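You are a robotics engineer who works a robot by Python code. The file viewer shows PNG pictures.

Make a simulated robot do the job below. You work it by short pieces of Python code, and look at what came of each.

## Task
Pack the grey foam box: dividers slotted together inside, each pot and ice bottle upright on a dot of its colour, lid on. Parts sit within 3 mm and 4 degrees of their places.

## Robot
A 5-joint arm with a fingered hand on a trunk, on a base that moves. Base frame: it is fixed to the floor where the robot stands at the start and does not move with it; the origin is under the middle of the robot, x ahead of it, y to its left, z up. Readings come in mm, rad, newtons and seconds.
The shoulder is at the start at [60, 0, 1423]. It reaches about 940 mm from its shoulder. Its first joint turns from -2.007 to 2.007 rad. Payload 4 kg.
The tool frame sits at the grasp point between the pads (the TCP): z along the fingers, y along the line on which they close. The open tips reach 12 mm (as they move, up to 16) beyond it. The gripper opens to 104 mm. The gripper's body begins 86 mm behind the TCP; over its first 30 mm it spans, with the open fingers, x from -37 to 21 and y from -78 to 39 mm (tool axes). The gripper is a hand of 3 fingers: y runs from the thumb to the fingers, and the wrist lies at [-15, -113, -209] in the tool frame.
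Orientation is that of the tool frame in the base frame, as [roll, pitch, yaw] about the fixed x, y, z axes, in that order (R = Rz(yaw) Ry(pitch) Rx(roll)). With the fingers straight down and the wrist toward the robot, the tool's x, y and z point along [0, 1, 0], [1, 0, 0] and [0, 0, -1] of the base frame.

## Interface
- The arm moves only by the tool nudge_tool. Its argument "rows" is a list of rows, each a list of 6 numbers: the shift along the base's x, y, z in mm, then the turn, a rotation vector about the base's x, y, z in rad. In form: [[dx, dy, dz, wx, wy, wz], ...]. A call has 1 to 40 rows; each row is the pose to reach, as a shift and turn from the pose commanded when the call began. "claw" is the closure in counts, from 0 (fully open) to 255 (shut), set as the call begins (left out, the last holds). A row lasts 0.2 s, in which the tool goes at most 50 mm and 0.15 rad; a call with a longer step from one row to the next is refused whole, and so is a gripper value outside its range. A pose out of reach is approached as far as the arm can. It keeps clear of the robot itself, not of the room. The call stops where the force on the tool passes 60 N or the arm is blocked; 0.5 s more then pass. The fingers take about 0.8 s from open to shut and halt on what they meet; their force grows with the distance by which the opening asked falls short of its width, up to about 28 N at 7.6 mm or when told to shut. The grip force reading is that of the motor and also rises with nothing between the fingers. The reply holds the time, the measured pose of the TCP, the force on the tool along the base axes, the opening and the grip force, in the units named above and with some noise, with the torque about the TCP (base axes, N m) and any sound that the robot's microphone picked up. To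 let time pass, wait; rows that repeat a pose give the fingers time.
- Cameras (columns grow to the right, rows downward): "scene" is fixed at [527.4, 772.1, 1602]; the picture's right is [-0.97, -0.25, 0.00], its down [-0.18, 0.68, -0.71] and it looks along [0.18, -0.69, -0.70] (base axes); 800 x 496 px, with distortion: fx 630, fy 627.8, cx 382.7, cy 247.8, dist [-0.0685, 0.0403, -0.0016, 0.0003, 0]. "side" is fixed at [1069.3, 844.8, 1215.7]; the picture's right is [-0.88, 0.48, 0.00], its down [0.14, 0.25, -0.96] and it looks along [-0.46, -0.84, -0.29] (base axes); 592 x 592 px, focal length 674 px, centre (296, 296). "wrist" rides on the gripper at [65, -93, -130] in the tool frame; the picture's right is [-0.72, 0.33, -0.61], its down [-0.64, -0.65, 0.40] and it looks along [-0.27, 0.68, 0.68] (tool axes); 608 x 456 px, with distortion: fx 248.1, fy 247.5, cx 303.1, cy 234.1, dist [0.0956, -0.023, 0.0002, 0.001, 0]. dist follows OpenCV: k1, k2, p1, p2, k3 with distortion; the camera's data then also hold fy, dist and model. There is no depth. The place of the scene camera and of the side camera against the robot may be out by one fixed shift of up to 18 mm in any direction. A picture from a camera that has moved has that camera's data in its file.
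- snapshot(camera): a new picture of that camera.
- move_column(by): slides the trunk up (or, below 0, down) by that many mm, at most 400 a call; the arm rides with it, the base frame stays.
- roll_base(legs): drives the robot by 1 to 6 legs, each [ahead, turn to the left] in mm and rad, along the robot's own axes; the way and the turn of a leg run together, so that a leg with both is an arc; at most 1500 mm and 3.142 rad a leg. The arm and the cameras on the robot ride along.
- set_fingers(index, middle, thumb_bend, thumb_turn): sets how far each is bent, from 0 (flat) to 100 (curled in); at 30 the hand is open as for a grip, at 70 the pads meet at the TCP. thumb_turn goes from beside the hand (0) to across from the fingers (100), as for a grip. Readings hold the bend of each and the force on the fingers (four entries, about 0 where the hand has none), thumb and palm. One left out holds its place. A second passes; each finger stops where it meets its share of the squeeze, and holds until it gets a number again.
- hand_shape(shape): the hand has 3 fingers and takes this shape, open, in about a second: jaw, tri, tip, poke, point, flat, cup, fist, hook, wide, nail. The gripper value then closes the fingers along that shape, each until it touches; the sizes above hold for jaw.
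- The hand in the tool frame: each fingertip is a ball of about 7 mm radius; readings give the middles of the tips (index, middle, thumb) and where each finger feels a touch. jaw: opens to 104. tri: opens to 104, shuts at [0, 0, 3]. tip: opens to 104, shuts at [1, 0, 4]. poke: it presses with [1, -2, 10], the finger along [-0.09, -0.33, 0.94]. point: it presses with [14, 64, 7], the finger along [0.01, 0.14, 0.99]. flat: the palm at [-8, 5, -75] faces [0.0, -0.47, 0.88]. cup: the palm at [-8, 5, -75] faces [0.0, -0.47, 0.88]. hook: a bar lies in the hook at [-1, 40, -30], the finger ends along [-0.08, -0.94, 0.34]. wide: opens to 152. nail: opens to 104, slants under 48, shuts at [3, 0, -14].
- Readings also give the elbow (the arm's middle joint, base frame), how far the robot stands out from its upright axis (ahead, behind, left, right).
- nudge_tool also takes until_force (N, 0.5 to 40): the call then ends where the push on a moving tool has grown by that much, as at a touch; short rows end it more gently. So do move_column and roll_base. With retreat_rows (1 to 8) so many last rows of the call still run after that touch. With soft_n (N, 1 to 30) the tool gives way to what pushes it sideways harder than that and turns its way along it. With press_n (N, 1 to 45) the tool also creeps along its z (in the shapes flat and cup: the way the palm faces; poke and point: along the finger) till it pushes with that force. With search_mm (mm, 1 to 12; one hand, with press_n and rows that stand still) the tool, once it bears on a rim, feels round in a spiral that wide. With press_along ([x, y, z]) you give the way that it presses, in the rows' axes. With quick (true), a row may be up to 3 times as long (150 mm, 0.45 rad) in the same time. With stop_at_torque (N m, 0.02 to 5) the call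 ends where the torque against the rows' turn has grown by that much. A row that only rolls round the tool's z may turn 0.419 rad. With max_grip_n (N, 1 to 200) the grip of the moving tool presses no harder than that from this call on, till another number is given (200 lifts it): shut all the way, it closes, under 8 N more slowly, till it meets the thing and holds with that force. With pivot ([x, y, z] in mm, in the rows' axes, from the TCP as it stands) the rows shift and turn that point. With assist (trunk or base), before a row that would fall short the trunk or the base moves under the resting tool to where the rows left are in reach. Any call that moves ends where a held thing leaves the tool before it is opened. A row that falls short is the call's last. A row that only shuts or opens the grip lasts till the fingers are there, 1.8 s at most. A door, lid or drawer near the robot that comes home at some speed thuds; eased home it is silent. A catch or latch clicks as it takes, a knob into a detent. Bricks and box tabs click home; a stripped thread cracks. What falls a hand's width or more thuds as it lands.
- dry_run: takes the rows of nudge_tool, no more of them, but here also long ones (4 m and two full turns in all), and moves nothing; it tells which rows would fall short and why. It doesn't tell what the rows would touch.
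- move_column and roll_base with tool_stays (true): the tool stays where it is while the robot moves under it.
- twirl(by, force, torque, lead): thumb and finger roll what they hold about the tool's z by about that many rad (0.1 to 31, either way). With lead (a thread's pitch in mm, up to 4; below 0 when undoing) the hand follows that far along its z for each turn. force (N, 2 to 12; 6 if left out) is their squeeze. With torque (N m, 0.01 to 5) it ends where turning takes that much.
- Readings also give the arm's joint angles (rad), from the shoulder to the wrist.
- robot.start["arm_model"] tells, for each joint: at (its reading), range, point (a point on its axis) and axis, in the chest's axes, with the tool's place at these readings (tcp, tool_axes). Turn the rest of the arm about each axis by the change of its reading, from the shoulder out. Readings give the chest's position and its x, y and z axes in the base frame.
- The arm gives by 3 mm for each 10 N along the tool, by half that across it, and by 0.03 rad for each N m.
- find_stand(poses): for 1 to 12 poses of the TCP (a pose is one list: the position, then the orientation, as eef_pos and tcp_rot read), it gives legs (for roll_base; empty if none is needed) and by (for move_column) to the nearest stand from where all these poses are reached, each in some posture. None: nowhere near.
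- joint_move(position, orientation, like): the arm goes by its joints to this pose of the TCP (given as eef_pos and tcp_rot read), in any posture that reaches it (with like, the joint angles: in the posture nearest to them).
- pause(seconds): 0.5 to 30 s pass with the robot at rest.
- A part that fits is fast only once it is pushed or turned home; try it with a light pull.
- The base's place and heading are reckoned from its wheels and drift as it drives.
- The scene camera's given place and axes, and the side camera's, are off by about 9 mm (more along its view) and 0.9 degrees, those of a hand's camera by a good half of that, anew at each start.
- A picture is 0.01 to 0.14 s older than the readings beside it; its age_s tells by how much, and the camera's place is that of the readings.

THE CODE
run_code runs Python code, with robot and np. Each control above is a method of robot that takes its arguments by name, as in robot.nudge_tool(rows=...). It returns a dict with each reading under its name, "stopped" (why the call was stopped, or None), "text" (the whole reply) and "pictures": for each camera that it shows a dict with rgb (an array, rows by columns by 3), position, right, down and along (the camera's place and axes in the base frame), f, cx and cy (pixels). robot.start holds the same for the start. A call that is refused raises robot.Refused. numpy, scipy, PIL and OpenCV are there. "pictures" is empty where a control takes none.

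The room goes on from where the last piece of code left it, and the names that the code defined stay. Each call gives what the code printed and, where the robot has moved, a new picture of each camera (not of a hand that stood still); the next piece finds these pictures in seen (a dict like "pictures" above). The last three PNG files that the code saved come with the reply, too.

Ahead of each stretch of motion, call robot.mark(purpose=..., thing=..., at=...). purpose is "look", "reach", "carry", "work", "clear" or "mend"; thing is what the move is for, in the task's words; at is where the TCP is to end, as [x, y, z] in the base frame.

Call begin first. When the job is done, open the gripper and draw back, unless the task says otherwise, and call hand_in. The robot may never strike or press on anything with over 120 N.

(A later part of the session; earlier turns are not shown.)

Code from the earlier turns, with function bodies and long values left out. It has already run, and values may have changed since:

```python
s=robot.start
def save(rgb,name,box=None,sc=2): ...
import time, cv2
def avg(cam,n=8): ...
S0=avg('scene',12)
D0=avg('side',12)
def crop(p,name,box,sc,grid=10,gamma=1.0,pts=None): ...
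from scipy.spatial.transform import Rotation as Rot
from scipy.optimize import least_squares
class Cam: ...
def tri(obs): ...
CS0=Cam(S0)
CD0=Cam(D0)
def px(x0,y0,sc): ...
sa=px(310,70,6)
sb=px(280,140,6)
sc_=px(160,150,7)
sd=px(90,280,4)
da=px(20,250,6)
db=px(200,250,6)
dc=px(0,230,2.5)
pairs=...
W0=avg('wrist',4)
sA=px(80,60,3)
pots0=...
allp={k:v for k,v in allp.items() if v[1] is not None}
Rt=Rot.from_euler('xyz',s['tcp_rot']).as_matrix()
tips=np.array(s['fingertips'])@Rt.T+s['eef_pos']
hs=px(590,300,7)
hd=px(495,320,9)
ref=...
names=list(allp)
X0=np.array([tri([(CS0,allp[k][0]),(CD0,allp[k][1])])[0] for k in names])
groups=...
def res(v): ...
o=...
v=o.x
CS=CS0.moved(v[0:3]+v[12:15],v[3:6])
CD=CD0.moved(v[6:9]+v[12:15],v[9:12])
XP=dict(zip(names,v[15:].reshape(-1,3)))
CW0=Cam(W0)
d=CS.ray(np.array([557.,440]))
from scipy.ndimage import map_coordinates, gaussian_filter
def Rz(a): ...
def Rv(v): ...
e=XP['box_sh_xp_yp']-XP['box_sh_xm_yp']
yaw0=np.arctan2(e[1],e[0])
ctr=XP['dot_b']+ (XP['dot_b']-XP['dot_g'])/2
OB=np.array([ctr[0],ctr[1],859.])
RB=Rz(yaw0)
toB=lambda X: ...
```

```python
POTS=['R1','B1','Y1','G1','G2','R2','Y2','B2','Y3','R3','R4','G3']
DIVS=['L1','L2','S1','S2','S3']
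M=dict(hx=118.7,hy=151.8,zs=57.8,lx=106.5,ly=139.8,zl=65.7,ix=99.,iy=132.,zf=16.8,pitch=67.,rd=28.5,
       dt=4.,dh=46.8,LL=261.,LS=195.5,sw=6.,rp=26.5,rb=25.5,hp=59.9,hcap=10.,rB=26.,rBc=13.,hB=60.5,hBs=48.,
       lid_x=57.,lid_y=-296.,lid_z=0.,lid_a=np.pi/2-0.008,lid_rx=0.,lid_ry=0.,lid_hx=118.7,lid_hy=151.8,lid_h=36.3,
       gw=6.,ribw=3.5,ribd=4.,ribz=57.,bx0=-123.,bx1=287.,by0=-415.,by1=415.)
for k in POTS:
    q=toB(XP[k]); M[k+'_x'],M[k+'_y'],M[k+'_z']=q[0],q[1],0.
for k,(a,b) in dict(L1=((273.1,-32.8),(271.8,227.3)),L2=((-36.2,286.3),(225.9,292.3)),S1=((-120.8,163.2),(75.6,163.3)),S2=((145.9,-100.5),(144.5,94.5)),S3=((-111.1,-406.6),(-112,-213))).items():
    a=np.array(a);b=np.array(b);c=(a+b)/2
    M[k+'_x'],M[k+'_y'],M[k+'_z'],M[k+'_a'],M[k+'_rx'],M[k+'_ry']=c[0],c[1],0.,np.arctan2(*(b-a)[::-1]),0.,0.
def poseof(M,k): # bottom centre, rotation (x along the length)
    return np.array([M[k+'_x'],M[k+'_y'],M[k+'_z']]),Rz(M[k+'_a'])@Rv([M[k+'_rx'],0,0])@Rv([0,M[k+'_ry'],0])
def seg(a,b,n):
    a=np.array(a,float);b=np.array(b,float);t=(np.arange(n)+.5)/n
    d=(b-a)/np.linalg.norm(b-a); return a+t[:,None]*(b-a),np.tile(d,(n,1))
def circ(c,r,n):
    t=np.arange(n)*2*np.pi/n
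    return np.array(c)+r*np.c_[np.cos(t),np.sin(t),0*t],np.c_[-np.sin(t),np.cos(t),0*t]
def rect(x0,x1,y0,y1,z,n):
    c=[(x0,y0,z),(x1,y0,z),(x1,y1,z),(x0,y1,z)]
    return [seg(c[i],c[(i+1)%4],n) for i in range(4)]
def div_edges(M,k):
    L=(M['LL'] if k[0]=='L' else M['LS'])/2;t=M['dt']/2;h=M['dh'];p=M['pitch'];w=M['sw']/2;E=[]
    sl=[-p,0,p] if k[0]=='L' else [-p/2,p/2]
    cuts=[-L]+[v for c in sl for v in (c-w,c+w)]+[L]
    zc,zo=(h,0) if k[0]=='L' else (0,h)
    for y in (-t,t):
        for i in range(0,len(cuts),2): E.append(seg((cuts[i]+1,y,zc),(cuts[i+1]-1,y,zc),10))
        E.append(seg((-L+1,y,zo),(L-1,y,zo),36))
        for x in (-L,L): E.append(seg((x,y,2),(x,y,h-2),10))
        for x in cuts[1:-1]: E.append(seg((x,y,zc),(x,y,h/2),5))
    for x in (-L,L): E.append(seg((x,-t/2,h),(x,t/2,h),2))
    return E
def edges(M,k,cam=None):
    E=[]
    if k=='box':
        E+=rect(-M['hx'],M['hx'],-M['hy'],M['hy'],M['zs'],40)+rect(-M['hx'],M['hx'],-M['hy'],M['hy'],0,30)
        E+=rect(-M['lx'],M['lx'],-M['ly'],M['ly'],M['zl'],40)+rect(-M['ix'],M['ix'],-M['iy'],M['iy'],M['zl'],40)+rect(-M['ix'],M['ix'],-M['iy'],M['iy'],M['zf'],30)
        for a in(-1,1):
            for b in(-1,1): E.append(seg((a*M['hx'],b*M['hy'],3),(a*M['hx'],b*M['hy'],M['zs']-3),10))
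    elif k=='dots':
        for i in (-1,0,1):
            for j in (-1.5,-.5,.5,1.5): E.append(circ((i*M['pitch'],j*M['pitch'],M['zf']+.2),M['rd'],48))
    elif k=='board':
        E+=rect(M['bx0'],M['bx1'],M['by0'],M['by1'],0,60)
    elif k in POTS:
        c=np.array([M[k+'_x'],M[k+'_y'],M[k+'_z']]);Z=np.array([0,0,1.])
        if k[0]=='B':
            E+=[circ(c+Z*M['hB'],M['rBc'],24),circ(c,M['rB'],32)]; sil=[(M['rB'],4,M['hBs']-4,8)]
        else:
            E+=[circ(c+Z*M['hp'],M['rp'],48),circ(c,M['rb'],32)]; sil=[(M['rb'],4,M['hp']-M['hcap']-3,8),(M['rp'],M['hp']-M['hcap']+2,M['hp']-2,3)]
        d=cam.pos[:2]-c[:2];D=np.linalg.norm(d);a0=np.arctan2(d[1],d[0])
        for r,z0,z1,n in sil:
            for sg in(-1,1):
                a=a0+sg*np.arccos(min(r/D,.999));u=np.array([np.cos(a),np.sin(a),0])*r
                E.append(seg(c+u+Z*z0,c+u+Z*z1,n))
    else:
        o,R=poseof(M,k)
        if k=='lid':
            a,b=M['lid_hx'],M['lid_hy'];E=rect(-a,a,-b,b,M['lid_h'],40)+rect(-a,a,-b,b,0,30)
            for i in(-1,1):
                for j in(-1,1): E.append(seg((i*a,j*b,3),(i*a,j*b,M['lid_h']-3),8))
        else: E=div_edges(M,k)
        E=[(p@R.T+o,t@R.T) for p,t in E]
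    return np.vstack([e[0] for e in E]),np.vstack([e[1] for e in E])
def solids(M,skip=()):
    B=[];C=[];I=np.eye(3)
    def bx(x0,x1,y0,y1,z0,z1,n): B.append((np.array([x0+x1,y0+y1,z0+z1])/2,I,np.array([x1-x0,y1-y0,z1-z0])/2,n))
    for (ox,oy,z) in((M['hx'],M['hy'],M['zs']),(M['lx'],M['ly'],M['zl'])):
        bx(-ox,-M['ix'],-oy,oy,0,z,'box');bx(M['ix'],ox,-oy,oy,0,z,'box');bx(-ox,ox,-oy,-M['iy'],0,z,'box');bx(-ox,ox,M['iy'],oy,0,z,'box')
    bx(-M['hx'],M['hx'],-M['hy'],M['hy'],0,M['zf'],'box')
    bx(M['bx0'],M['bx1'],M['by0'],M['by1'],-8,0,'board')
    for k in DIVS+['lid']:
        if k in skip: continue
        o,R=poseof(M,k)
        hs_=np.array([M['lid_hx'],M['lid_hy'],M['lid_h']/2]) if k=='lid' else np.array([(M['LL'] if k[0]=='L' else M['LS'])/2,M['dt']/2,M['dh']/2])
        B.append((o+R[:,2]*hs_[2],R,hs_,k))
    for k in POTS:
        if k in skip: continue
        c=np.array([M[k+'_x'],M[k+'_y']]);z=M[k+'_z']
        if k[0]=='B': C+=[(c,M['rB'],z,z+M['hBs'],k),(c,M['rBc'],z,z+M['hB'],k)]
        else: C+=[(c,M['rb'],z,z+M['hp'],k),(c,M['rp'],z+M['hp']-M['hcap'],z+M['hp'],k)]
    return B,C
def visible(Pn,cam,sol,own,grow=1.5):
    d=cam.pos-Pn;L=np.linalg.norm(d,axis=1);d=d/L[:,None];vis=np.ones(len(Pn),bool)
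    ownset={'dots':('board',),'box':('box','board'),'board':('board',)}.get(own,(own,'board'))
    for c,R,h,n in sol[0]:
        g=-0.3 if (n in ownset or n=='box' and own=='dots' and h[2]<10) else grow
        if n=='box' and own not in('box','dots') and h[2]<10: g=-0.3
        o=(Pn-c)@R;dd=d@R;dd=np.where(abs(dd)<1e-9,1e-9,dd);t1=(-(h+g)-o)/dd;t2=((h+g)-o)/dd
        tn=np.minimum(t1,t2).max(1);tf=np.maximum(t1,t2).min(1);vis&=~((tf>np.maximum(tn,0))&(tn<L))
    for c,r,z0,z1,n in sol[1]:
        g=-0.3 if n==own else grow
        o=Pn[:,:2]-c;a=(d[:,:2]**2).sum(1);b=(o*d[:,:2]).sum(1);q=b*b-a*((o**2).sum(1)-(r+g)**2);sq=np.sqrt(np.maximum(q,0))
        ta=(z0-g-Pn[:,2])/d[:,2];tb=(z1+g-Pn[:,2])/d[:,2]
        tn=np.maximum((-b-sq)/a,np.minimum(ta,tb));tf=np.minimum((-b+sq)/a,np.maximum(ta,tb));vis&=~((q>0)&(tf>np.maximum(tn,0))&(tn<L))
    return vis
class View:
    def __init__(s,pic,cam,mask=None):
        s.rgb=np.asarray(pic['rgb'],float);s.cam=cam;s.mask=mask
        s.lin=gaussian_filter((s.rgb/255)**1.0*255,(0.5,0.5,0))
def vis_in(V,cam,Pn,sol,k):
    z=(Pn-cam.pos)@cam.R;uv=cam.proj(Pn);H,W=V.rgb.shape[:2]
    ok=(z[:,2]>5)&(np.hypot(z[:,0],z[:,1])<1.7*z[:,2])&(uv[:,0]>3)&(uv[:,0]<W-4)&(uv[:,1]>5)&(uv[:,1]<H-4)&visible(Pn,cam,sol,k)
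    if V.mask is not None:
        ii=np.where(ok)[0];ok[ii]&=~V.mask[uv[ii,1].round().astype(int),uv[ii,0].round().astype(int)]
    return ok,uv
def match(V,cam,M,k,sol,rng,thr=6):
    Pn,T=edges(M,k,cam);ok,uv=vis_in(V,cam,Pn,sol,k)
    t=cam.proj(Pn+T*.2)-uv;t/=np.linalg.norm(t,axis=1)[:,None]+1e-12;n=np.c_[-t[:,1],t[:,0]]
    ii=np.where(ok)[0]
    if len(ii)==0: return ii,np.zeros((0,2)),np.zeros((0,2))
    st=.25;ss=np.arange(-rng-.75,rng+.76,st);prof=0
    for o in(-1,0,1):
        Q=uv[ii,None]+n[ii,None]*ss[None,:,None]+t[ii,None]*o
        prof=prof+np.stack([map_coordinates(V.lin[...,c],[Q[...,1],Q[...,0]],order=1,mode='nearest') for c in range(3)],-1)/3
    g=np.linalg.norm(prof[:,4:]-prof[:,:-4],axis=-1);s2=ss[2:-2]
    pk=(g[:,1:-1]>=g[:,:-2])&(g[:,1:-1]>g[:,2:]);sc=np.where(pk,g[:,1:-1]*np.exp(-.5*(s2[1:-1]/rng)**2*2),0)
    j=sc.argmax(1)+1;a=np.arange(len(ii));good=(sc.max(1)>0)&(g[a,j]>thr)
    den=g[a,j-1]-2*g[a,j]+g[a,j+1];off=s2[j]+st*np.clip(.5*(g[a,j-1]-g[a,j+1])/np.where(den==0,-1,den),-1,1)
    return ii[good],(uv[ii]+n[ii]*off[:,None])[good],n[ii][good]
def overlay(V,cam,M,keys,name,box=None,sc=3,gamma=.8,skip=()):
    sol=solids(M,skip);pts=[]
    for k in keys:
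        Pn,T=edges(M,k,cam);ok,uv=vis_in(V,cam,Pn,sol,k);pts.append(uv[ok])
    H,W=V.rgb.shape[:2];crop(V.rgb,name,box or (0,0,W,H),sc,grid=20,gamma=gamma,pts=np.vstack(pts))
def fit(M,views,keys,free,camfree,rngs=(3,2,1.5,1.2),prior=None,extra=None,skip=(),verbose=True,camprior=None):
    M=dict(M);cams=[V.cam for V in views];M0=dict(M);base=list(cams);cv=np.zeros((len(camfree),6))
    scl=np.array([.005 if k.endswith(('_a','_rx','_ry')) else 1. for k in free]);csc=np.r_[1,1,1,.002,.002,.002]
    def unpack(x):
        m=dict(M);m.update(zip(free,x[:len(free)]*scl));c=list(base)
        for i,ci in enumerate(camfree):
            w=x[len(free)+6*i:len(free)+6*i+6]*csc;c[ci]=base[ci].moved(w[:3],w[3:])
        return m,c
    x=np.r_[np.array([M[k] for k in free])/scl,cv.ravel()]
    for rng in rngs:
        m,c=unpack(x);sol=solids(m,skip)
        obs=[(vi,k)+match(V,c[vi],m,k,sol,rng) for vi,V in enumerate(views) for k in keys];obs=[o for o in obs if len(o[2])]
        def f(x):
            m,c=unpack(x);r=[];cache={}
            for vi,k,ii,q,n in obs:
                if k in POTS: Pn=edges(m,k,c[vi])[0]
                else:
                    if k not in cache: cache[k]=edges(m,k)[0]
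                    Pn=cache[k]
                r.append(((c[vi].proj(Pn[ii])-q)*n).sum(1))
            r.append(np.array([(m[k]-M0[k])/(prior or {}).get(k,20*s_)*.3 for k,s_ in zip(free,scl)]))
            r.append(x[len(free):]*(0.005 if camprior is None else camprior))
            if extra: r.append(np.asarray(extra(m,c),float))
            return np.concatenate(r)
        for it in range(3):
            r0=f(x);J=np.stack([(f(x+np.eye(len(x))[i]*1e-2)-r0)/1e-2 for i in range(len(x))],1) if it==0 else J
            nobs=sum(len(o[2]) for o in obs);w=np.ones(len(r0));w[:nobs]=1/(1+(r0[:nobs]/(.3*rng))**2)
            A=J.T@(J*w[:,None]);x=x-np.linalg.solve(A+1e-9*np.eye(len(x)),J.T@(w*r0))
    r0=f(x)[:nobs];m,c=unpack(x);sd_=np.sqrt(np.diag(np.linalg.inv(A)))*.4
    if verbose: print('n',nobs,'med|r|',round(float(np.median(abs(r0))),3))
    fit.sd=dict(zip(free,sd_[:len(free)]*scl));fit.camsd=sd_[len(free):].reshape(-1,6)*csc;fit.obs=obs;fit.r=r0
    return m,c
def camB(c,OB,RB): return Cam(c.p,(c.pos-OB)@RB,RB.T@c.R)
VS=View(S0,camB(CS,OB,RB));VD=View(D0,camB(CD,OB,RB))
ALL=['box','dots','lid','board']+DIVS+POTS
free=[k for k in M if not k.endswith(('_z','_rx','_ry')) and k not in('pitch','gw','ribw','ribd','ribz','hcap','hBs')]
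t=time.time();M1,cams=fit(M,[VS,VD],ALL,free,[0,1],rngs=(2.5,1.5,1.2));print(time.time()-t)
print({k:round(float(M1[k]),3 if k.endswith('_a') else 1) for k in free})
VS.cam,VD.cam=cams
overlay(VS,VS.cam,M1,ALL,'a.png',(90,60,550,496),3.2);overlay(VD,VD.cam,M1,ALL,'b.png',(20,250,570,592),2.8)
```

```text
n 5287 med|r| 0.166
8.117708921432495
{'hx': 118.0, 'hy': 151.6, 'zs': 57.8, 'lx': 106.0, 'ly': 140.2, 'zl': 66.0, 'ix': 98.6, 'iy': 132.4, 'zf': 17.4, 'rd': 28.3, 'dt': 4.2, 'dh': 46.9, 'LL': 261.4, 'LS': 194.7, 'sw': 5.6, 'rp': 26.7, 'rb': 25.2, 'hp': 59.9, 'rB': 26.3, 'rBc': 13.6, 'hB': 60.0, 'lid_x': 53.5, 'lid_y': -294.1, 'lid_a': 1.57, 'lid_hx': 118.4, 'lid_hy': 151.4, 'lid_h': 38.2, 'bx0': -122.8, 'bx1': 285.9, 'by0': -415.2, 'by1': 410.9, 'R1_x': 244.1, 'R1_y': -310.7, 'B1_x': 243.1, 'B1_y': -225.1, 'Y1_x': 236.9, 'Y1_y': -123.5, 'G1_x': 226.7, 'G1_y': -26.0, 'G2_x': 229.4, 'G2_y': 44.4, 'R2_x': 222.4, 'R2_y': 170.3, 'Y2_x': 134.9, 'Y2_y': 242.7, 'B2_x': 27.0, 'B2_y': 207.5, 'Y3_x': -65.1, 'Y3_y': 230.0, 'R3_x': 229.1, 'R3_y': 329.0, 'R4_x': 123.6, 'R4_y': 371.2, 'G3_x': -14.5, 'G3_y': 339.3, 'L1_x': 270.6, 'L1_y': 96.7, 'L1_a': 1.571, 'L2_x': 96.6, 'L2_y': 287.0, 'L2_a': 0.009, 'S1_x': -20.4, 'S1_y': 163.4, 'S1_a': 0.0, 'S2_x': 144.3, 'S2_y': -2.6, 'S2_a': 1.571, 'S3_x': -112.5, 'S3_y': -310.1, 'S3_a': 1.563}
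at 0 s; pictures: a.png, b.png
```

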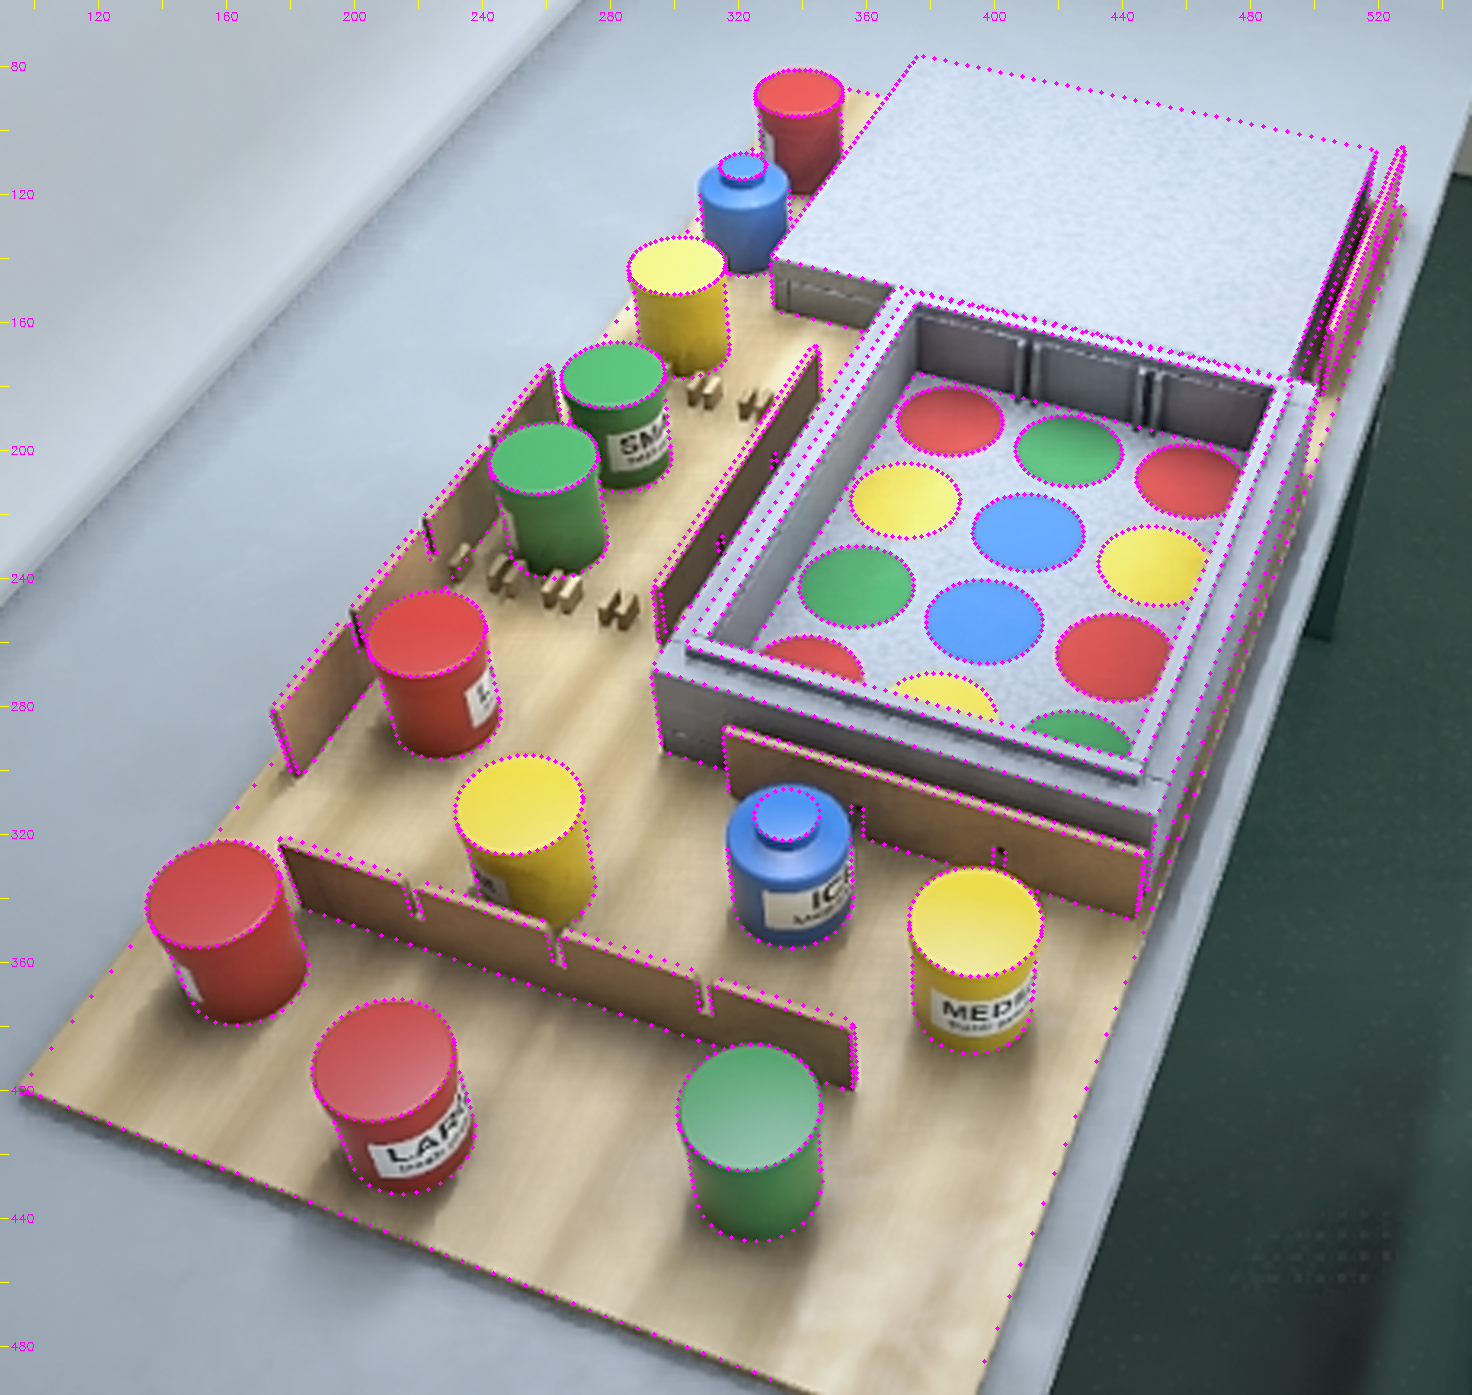

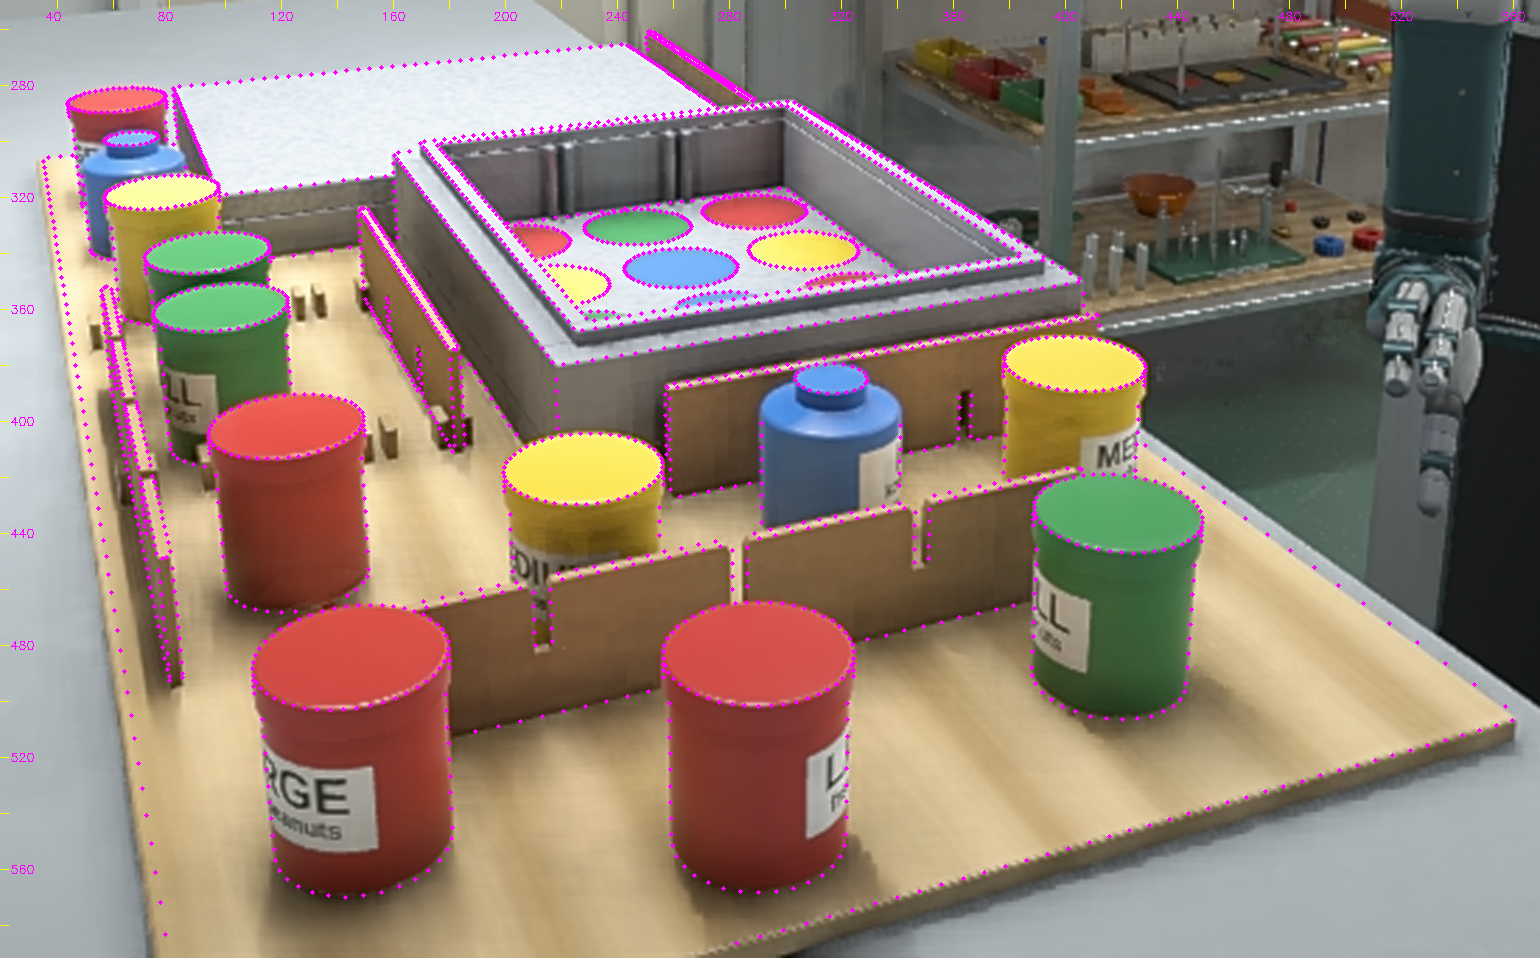

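```python
M=dict(M1);M['bx1']=291.
AM=s['arm_model'];JI=[0,1,3,5,6]
q0=np.array(AM['at'])[JI];JP=np.array(AM['point'])[JI];JA=np.array(AM['axis'])[JI];JA/=np.linalg.norm(JA,axis=1)[:,None];JR=np.array(AM['range'])[JI]
u_,_,vt_=np.linalg.svd(np.array(AM['tool_axes']).T);R0=u_@vt_;p0=np.array(AM['tcp'])
def fk(q,pts=False):
    R=np.eye(3);t=np.zeros(3);P_=[]
    for i in range(5):
        P_.append(R@JP[i]+t);Ri=Rv(JA[i]*(q[i]-q0[i]));t=t+R@(JP[i]-Ri@JP[i]);R=R@Ri
    return (R@p0+t,R@R0,np.array(P_)) if pts else (R@p0+t,R@R0)
AT=R0.T@JA[4];print('roll axis in tool',AT.round(4),'wrist in tool',R0.T@(JP[3]-p0),R0.T@(JP[4]-p0))
def ik(p,R,qi=None,wr=150.):
    if qi is None: qi=np.array([-np.arctan2(p[1],p[0]-60),1.2,1.2,0.,0.])
    def f(q):
        a,b=fk(q);return np.r_[a-p,wr*Rot.from_matrix(b@R.T).as_rotvec()]
    o=least_squares(f,np.clip(qi,JR[:,0]+1e-3,JR[:,1]-1e-3),bounds=(JR[:,0],JR[:,1]));return o.x,o.fun[:3],o.fun[3:]/wr
def iku(p,ut,uw=(0,0,1.),qi=None):
    "pose with tool vector ut along uw (chest frame)"
    if qi is None: qi=np.array([-np.arctan2(p[1],p[0]-60),1.2,1.2,0.,0.])
    def f(q):
        a,b=fk(q);return np.r_[a-p,300*(b@ut-uw)]
    o=least_squares(f,np.clip(qi,JR[:,0]+1e-3,JR[:,1]-1e-3),bounds=(JR[:,0],JR[:,1]));return o.x,np.linalg.norm(o.fun)
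def Rgrip(yang,phi,chi=0.):
    "tool y horizontal at angle yang; phi>0 lifts the camera side; chi>0 tips fingers toward the thumb side"
    R=np.array([[0,1,0],[1,0,0],[0,0,-1.]]).T
    return Rz(yang)@R@Rv([0,phi,0])@Rv([chi,0,0])
for ph in (-45,-30,-15,0,15,30,45):
    R=Rgrip(0,np.radians(ph));a=R@AT;print(ph,'delta',np.degrees(np.arctan2(a[1],a[0])).round(1),'cam',R@np.array([65,-93,-130.]),'wrist',R@R0.T@(JP[3]-p0))
for n,uv in dict(corner=(83,322),wall=(0,320)).items(): print(n,toB(CW0.onz(np.array(uv,float),0)))
print('door wall',toB(CS.onz(np.array([545.,114]),0)),toB(CS.onz(np.array([686.,144]),0)),'bench leg',toB(CS.onz(np.array([750.,166]),0)),'table leg',toB(CS.onz(np.array([505.,260]),0)))
print('robot',toB([-3.3,-2.3,0]))
```

```text
roll axis in tool [0.  0.6 0.8] wrist in tool [ -15.11 -113.46 -209.23] [ -15.09  -71.32 -153.29]
-45 delta -43.2 cam [-93.   137.89  45.96] wrist [-113.46  137.27  158.63]
-30 delta -33.6 cam [-93.   121.29  80.08] wrist [-113.46   91.53  188.76]
-15 delta -19.0 cam [-93.    96.43 108.75] wrist [-113.46   39.56  206.01]
0 delta 0.0 cam [-93.  65. 130.] wrist [-113.46  -15.11  209.23]
15 delta 19.0 cam [-93.    29.14 142.39] wrist [-113.46  -68.75  198.19]
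30 delta 33.6 cam [-93.    -8.71 145.08] wrist [-113.46 -117.7   173.65]
45 delta 43.2 cam [-93.   -45.96 137.89] wrist [-113.46 -158.63  137.27]
corner [ 476.77 1363.69 -859.  ]
wall [ 160.26 1340.88 -859.  ]
door wall [  -45.78 -1795.61  -859.  ] [ -651.6  -1791.48  -859.  ] bench leg [ -907.5  -1730.12  -859.  ] table leg [ -84.04 -855.95 -859.  ]
robot [-652.84 -156.21 -859.  ]
at 0 s; pictures: none, as the robot has not moved
```

```python
from scipy.interpolate import CubicSpline, PchipInterpolator
st=s;LOG=[]
UP=np.array([0,0,1.])
def Rof(r): return Rot.from_euler('xyz',r['tcp_rot']).as_matrix()
def chest(r):
    u_,_,vt_=np.linalg.svd(np.array(r['chest axes']).T);return np.array(r['chest position']),u_@vt_
def qof(r): return np.array(r['joint angles'])[JI]
def b2o(p): return RB@np.asarray(p,float)+OB
def o2b(p): return (np.asarray(p,float)-OB)@RB
def poseB(r=None):
    r=r or st;return o2b(r['eef_pos']),RB.T@Rof(r)
def show(r=None):
    r=r or st;p,R=poseB(r)
    print('t',r['time'],'stop:',r['stopped'],'| B',p,'yang %.2f'%np.degrees(np.arctan2(R[1,1],R[0,1])),'up_t',(R.T@UP).round(3),'F',r['force'],'open',r['opening'],'gf',r['gripper_force'],'ff',r['finger forces'])
    ex=[l for l in r['text'].split('\n') if l.split(':')[0] not in r]
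    if ex: print('   ',ex)
def upd(r):
    global st
    st=r;LOG.append({k:v for k,v in r.items() if k!='pictures'});show(r);return r
def solve(pB,ut,qi=None,r=None,uwB=UP):
    "reachable odom pose for a B position with tool vector ut along uwB"
    r=r or st;c,Rc=chest(r);q,e=iku(Rc.T@(b2o(pB)-c),np.asarray(ut,float),Rc.T@RB@uwB,qi)
    p,R=fk(q);return c+Rc@p,Rc@R,q,e
def plan(wps,vmax=42.,wmax=.12,acc=16.,vend=None):
    "wps: list of (pB, up_in_tool or None). smooth rows through them"
    p,R=poseB();P_=[p];U=[R.T@UP]
    for w in wps:
        P_.append(np.array(w[0],float));U.append(U[-1] if w[1] is None else np.array(w[1],float))
    P_=np.array(P_);U=np.array(U);d=np.r_[0,np.cumsum(np.maximum(np.linalg.norm(np.diff(P_,axis=0),axis=1),1e-3+200*np.linalg.norm(np.diff(U,axis=0),axis=1)))]
    fp=PchipInterpolator(d,P_);fu=PchipInterpolator(d,U)
    n=int(np.clip(d[-1]/8,4,110));ss=np.linspace(0,d[-1],n+1);q=qof(st);Q=[];PP=[];RR=[];emax=0
    for x in ss:
        u=fu(x);a,b,q,e=solve(fp(x),u/np.linalg.norm(u),q);Q.append(q);PP.append(a);RR.append(b);emax=max(emax,e) if x>0 else 0
    PP=np.array(PP);ds=np.maximum(np.linalg.norm(np.diff(PP,axis=0),axis=1),[np.linalg.norm(Rot.from_matrix(RR[i+1]@RR[i].T).as_rotvec())*vmax/wmax for i in range(n)])+1e-9
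    S=np.r_[0,np.cumsum(ds)];g=np.linspace(0,S[-1],400);gm=(g[1:]+g[:-1])/2
    vel=np.minimum(vmax,np.minimum(np.sqrt(2*acc*gm),np.sqrt(2*acc*(S[-1]-gm))));T=np.r_[0,np.cumsum(np.diff(g)/vel)]
    N=max(1,int(np.ceil(T[-1])));xs=np.interp(np.interp(np.arange(1,N+1)/N*T[-1],T,g),S,ss)
    out=[];q=qof(st)
    for x in xs:
        u=fu(x);a,b,q,e=solve(fp(x),u/np.linalg.norm(u),q);out.append((a,b,q))
    plan.err=emax;return out
def rows_of(path,base=None):
    pa,Ra=base or (np.array(st['eef_pos']),Rof(st))
    return [[float(v) for v in np.r_[a-pa,Rot.from_matrix(b@Ra.T).as_rotvec()]] for a,b,q in path]
def claw_of(w): return int(round(np.clip(255*(1-w/104.),0,255)))
def mark(purpose,thing,pB): robot.mark(purpose=purpose,thing=thing,at=[float(round(v,1)) for v in b2o(pB)])
uL1=Rgrip(0,np.radians(15.3)).T@UP
path=plan([((-345,45,60),Rof(st).T@UP*.5+uL1*.5),((-320,0,250),uL1),((-290,-40,370),uL1)])
rows=rows_of(path);print(poseB()[0],len(rows),plan.err);print(np.array([np.r_[o2b(a),q] for a,b,q in path]))
print(robot.dry_run(rows=rows)['text'])
```

```text
[-395.77   71.   -105.2 ] 17 70.32662727191247
[[-390.56   72.11 -102.27   -0.64    2.55    0.99   -2.01    0.11]
 [-379.64   73.58  -90.31   -0.62    2.43    1.17   -2.01    0.12]
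 [-366.52   71.66  -61.03   -0.58    2.26    1.45   -2.01    0.14]
 [-357.36   64.18  -21.82   -0.55    2.09    1.71   -2.01    0.16]
 [-352.91   53.65   17.65   -0.51    1.95    1.92   -2.01    0.19]
 [-346.17   46.14   53.89   -0.47    1.79    2.12   -1.94    0.22]
 [-340.51   39.71   87.02   -0.44    1.63    2.28   -1.84    0.25]
 [-336.54   33.41  116.83   -0.41    1.47    2.41   -1.7     0.29]
 [-333.13   26.58  146.96   -0.39    1.29    2.52   -1.54    0.33]
 [-321.75   23.22  169.86   -0.35    1.12    2.57   -1.32    0.38]
 [-299.13   23.38  195.21   -0.32    0.91    2.57   -1.02    0.41]
 [-278.97   19.99  230.82   -0.29    0.72    2.57   -0.76    0.4 ]
 [-263.53   12.97  268.26   -0.25    0.56    2.57   -0.56    0.39]
 [-252.44    2.55  306.44   -0.22    0.4     2.57   -0.39    0.38]
 [-245.06   -9.78  342.49   -0.18    0.26    2.57   -0.25    0.38]
 [-241.69  -18.8   365.59   -0.15    0.18    2.57   -0.16    0.38]
 [-240.64  -22.56  374.65   -0.14    0.14    2.57   -0.13    0.38]]
would fall short: row 11, 12, 13, 14, 15, 16, 17 (row 11: joint 3 at its end (1 is at the shoulder); short by 34.0 mm and 0.122 rad; the last pose is in reach with the trunk moved by -50.0 mm; with assist the robot looks for a place from which the rows are in reach)
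fingertips at the last pose, as now bent (base frame): [[480.0, 76.0, 1225.0], [478.0, 60.0, 1220.0], [364.0, 89.0, 1238.0]]
at 0 s; pictures: scene, wrist, side
```

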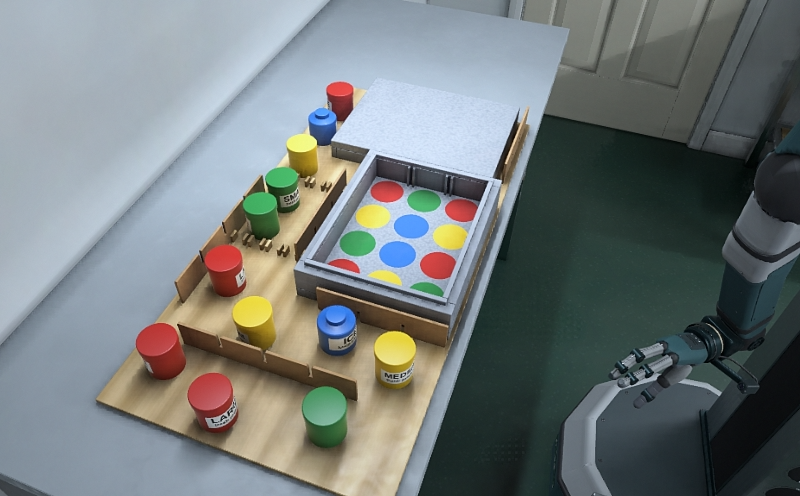

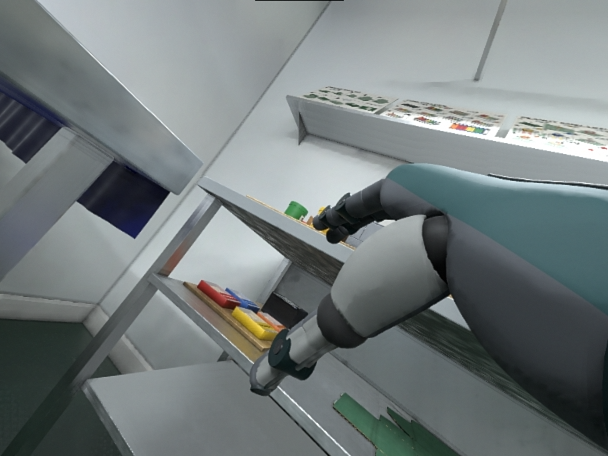

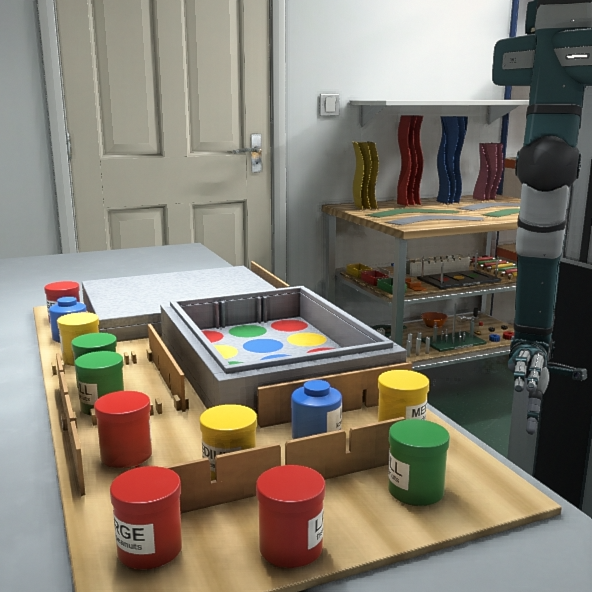

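```python
u0=Rof(st).T@UP
path=plan([((-320,50,50),u0*.6+uL1*.4),((-235,20,215),u0*.15+uL1*.85),((-130,0,340),uL1)])
rows=rows_of(path);print(len(rows),plan.err);print(np.array([np.r_[o2b(a),q] for a,b,q in path]))
dr=robot.dry_run(rows=rows);print(dr['text'])
```

```text
16 23.506090495936007
[[-389.05   72.28 -101.79   -0.64    2.54    0.99   -2.01    0.11]
 [-374.54   74.18  -88.38   -0.61    2.43    1.17   -2.01    0.12]
 [-356.12   72.7   -56.84   -0.57    2.24    1.45   -2.01    0.14]
 [-341.86   66.28  -19.11   -0.52    2.08    1.68   -2.01    0.15]
 [-331.08   56.89   19.16   -0.48    1.94    1.88   -2.01    0.18]
 [-316.89   49.02   56.25   -0.43    1.79    2.06   -1.95    0.2 ]
 [-300.77   43.31   89.7    -0.39    1.61    2.21   -1.83    0.23]
 [-285.72   37.44  121.43   -0.35    1.43    2.33   -1.66    0.26]
 [-269.68   31.19  154.08   -0.31    1.23    2.42   -1.46    0.3 ]
 [-250.73   24.56  189.27   -0.27    1.02    2.48   -1.22    0.33]
 [-229.32   18.56  223.53   -0.24    0.84    2.49   -1.      0.36]
 [-205.5    13.11  256.28   -0.2     0.7     2.47   -0.79    0.39]
 [-179.75    8.05  287.58   -0.17    0.58    2.43   -0.59    0.41]
 [-154.04    3.65  315.76   -0.15    0.5     2.36   -0.43    0.42]
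 [-136.85    1.    333.27   -0.13    0.47    2.31   -0.34    0.43]
 [-130.      0.    340.     -0.13    0.46    2.29   -0.3     0.43]]
every row is in reach
fingertips at the last pose, as now bent (base frame): [[593.0, 82.0, 1197.0], [591.0, 66.0, 1192.0], [478.0, 100.0, 1196.0]]
at 0 s; pictures: scene, wrist, side
```

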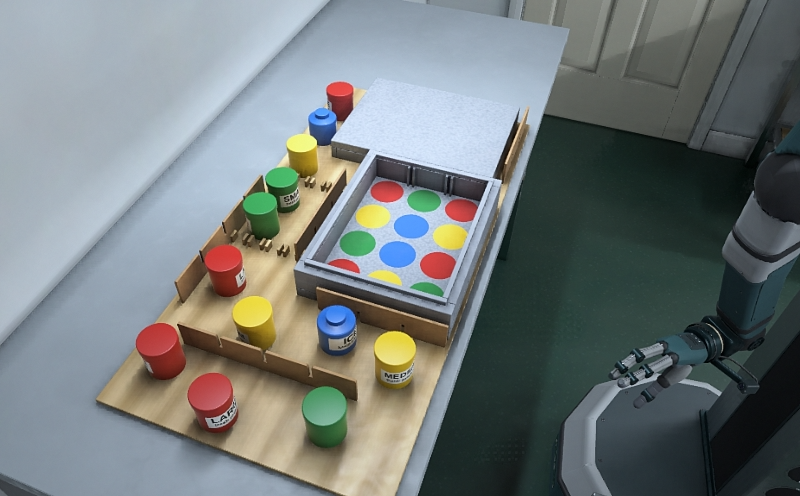

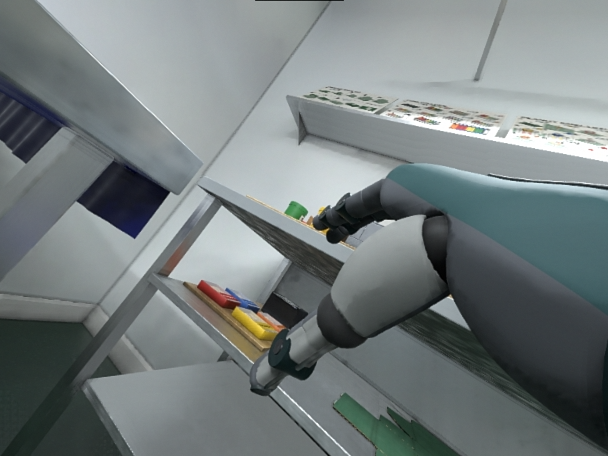

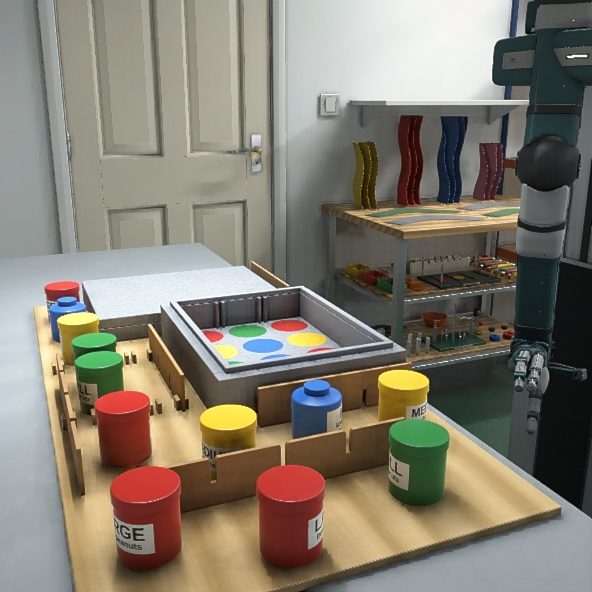

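```python
SHOTS=[]
def shot(n=2,cams=('wrist','scene','side')):
    d={c:avg(c,n) for c in cams};d['st']={k:v for k,v in st.items() if k!='pictures'};d['station']=STATION;SHOTS.append(d);return d
STATION=0
SHOTS.append(dict(wrist=W0,scene=S0,side=D0,st={k:v for k,v in s.items() if k!='pictures'},station=0))
mark('reach','long divider',(-130,0,340))
r=upd(robot.nudge_tool(rows=rows,claw=claw_of(20)))
print(r['text']);print(np.array(r['eef_pos'])-path[-1][0],Rot.from_matrix(Rof(r)@path[-1][1].T).as_rotvec()*1000)
d=shot()
```

```text
t 3.6 stop: None | B [-129.13   -0.57  340.  ] yang -4.84 up_t [ 0.26  0.   -0.97] F [0.1, -1.1, 0.0] open 19.9 gf 0.1 ff [0.0, 0.0, 0.0, 0.0, 0.0, 0.1]
time: 3.6
eef_pos: [535.5, 88.2, 1199.0]
tcp_rot: [3.141, -0.263, 1.364]
force: [0.1, -1.1, 0.0]
torque: [-0.05, 0.01, -0.01]
opening: 19.9
gripper_force: 0.1
shape: jaw
bend: [62.0, 62.0, 62.0, 100.0]
finger forces: [0.0, 0.0, 0.0, 0.0, 0.0, 0.1]
fingertips: [[6.2, 17.2, 3.9], [-11.3, 16.9, 4.3], [0.7, -18.5, 3.2]]
joint angles: [-0.126, 0.456, 0.0, 2.297, 0.0, -0.302, 0.422]
elbow: [242.7, 23.4, 1712.2]
joints allow a turn about the tool's z of: [0.0, 0.0]
trunk travel left (down, up): [-936.0, 54.0]
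robot x, y, heading: [-3.3, -2.3, -0.001]
stands out: [588.0, 286.0, 326.0, 326.0]
chest position: [-0.6, 0.0, 1423.4]
chest axes: [[1.0, 0.0, 0.0], [0.0, 1.0, 0.0], [0.0, 0.0, 1.0]]
[ 0.79 -0.67  0.  ] [-4.07  0.28  3.63]
at 4 s; pictures: scene, wrist, side
```

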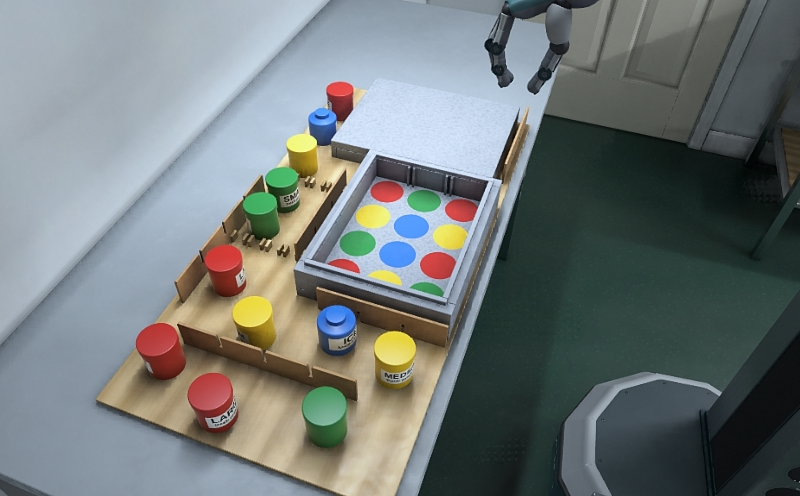

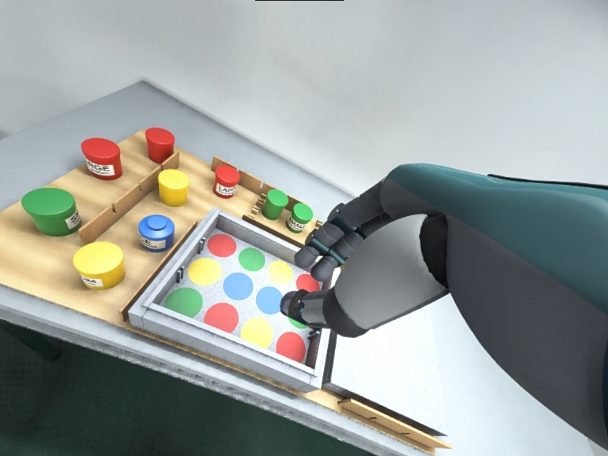

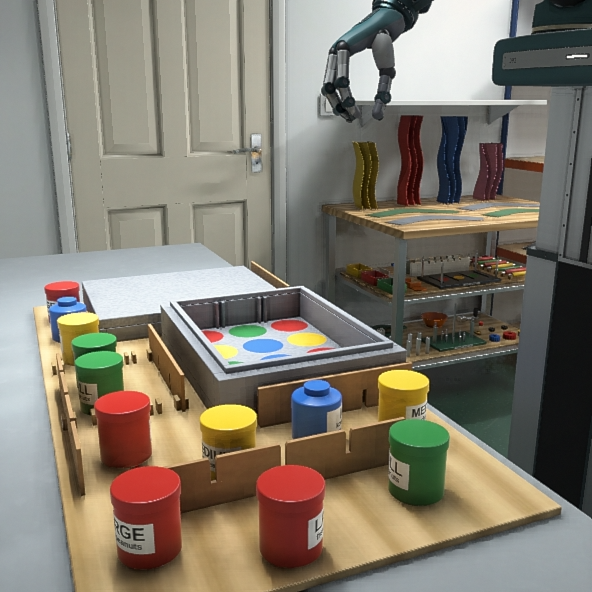

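```python
def handmask(wide=False):
    m=np.zeros((456,608),np.uint8)
    poly=[(608,175),(490,168),(410,158),(385,170),(330,203),(292,250),(296,285),(274,298),(280,322),(335,342),(365,340),(450,300),(490,365),(580,440),(608,456)]
    if wide: poly=[(608,175),(490,168),(410,158),(385,170),(330,185),(292,225),(296,285),(255,325),(240,390),(275,402),(335,360),(365,342),(450,300),(490,365),(580,440),(608,456)]
    cv2.fillPoly(m,[np.array(poly,np.int32)],1);return m>0
HM=handmask()
d=SHOTS[-1];Cw=camB(Cam(d['wrist']),OB,RB);VW=View(d['wrist'],Cw,HM)
_,cams=fit(M,[VW],['dots','box']+POTS,[],[0],rngs=(7,5,3,2,1.5))
c=cams[0];print(c.pos-Cw.pos,Rot.from_matrix(c.R@Cw.R.T).as_rotvec()*1000,fit.camsd)
overlay(VW,c,M,ALL,'a.png',(0,110,470,456),3.2)
p,R=poseB();tp=np.array(st['fingertips'])@R.T+p
crop(d['scene'],'b.png',(470,0,600,110),9,gamma=.6,pts=VS.cam.proj(tp));crop(d['side'],'c.png',(310,0,440,135),8,gamma=.7,pts=VD.cam.proj(tp))
```

```text
n 1536 med|r| 0.141
[-4.91 -0.8  -9.68] [ 6.78  1.53 -7.68] [[0.19 0.24 0.18 0.   0.   0.  ]]
at 4 s; pictures: a.png, b.png, c.png
```

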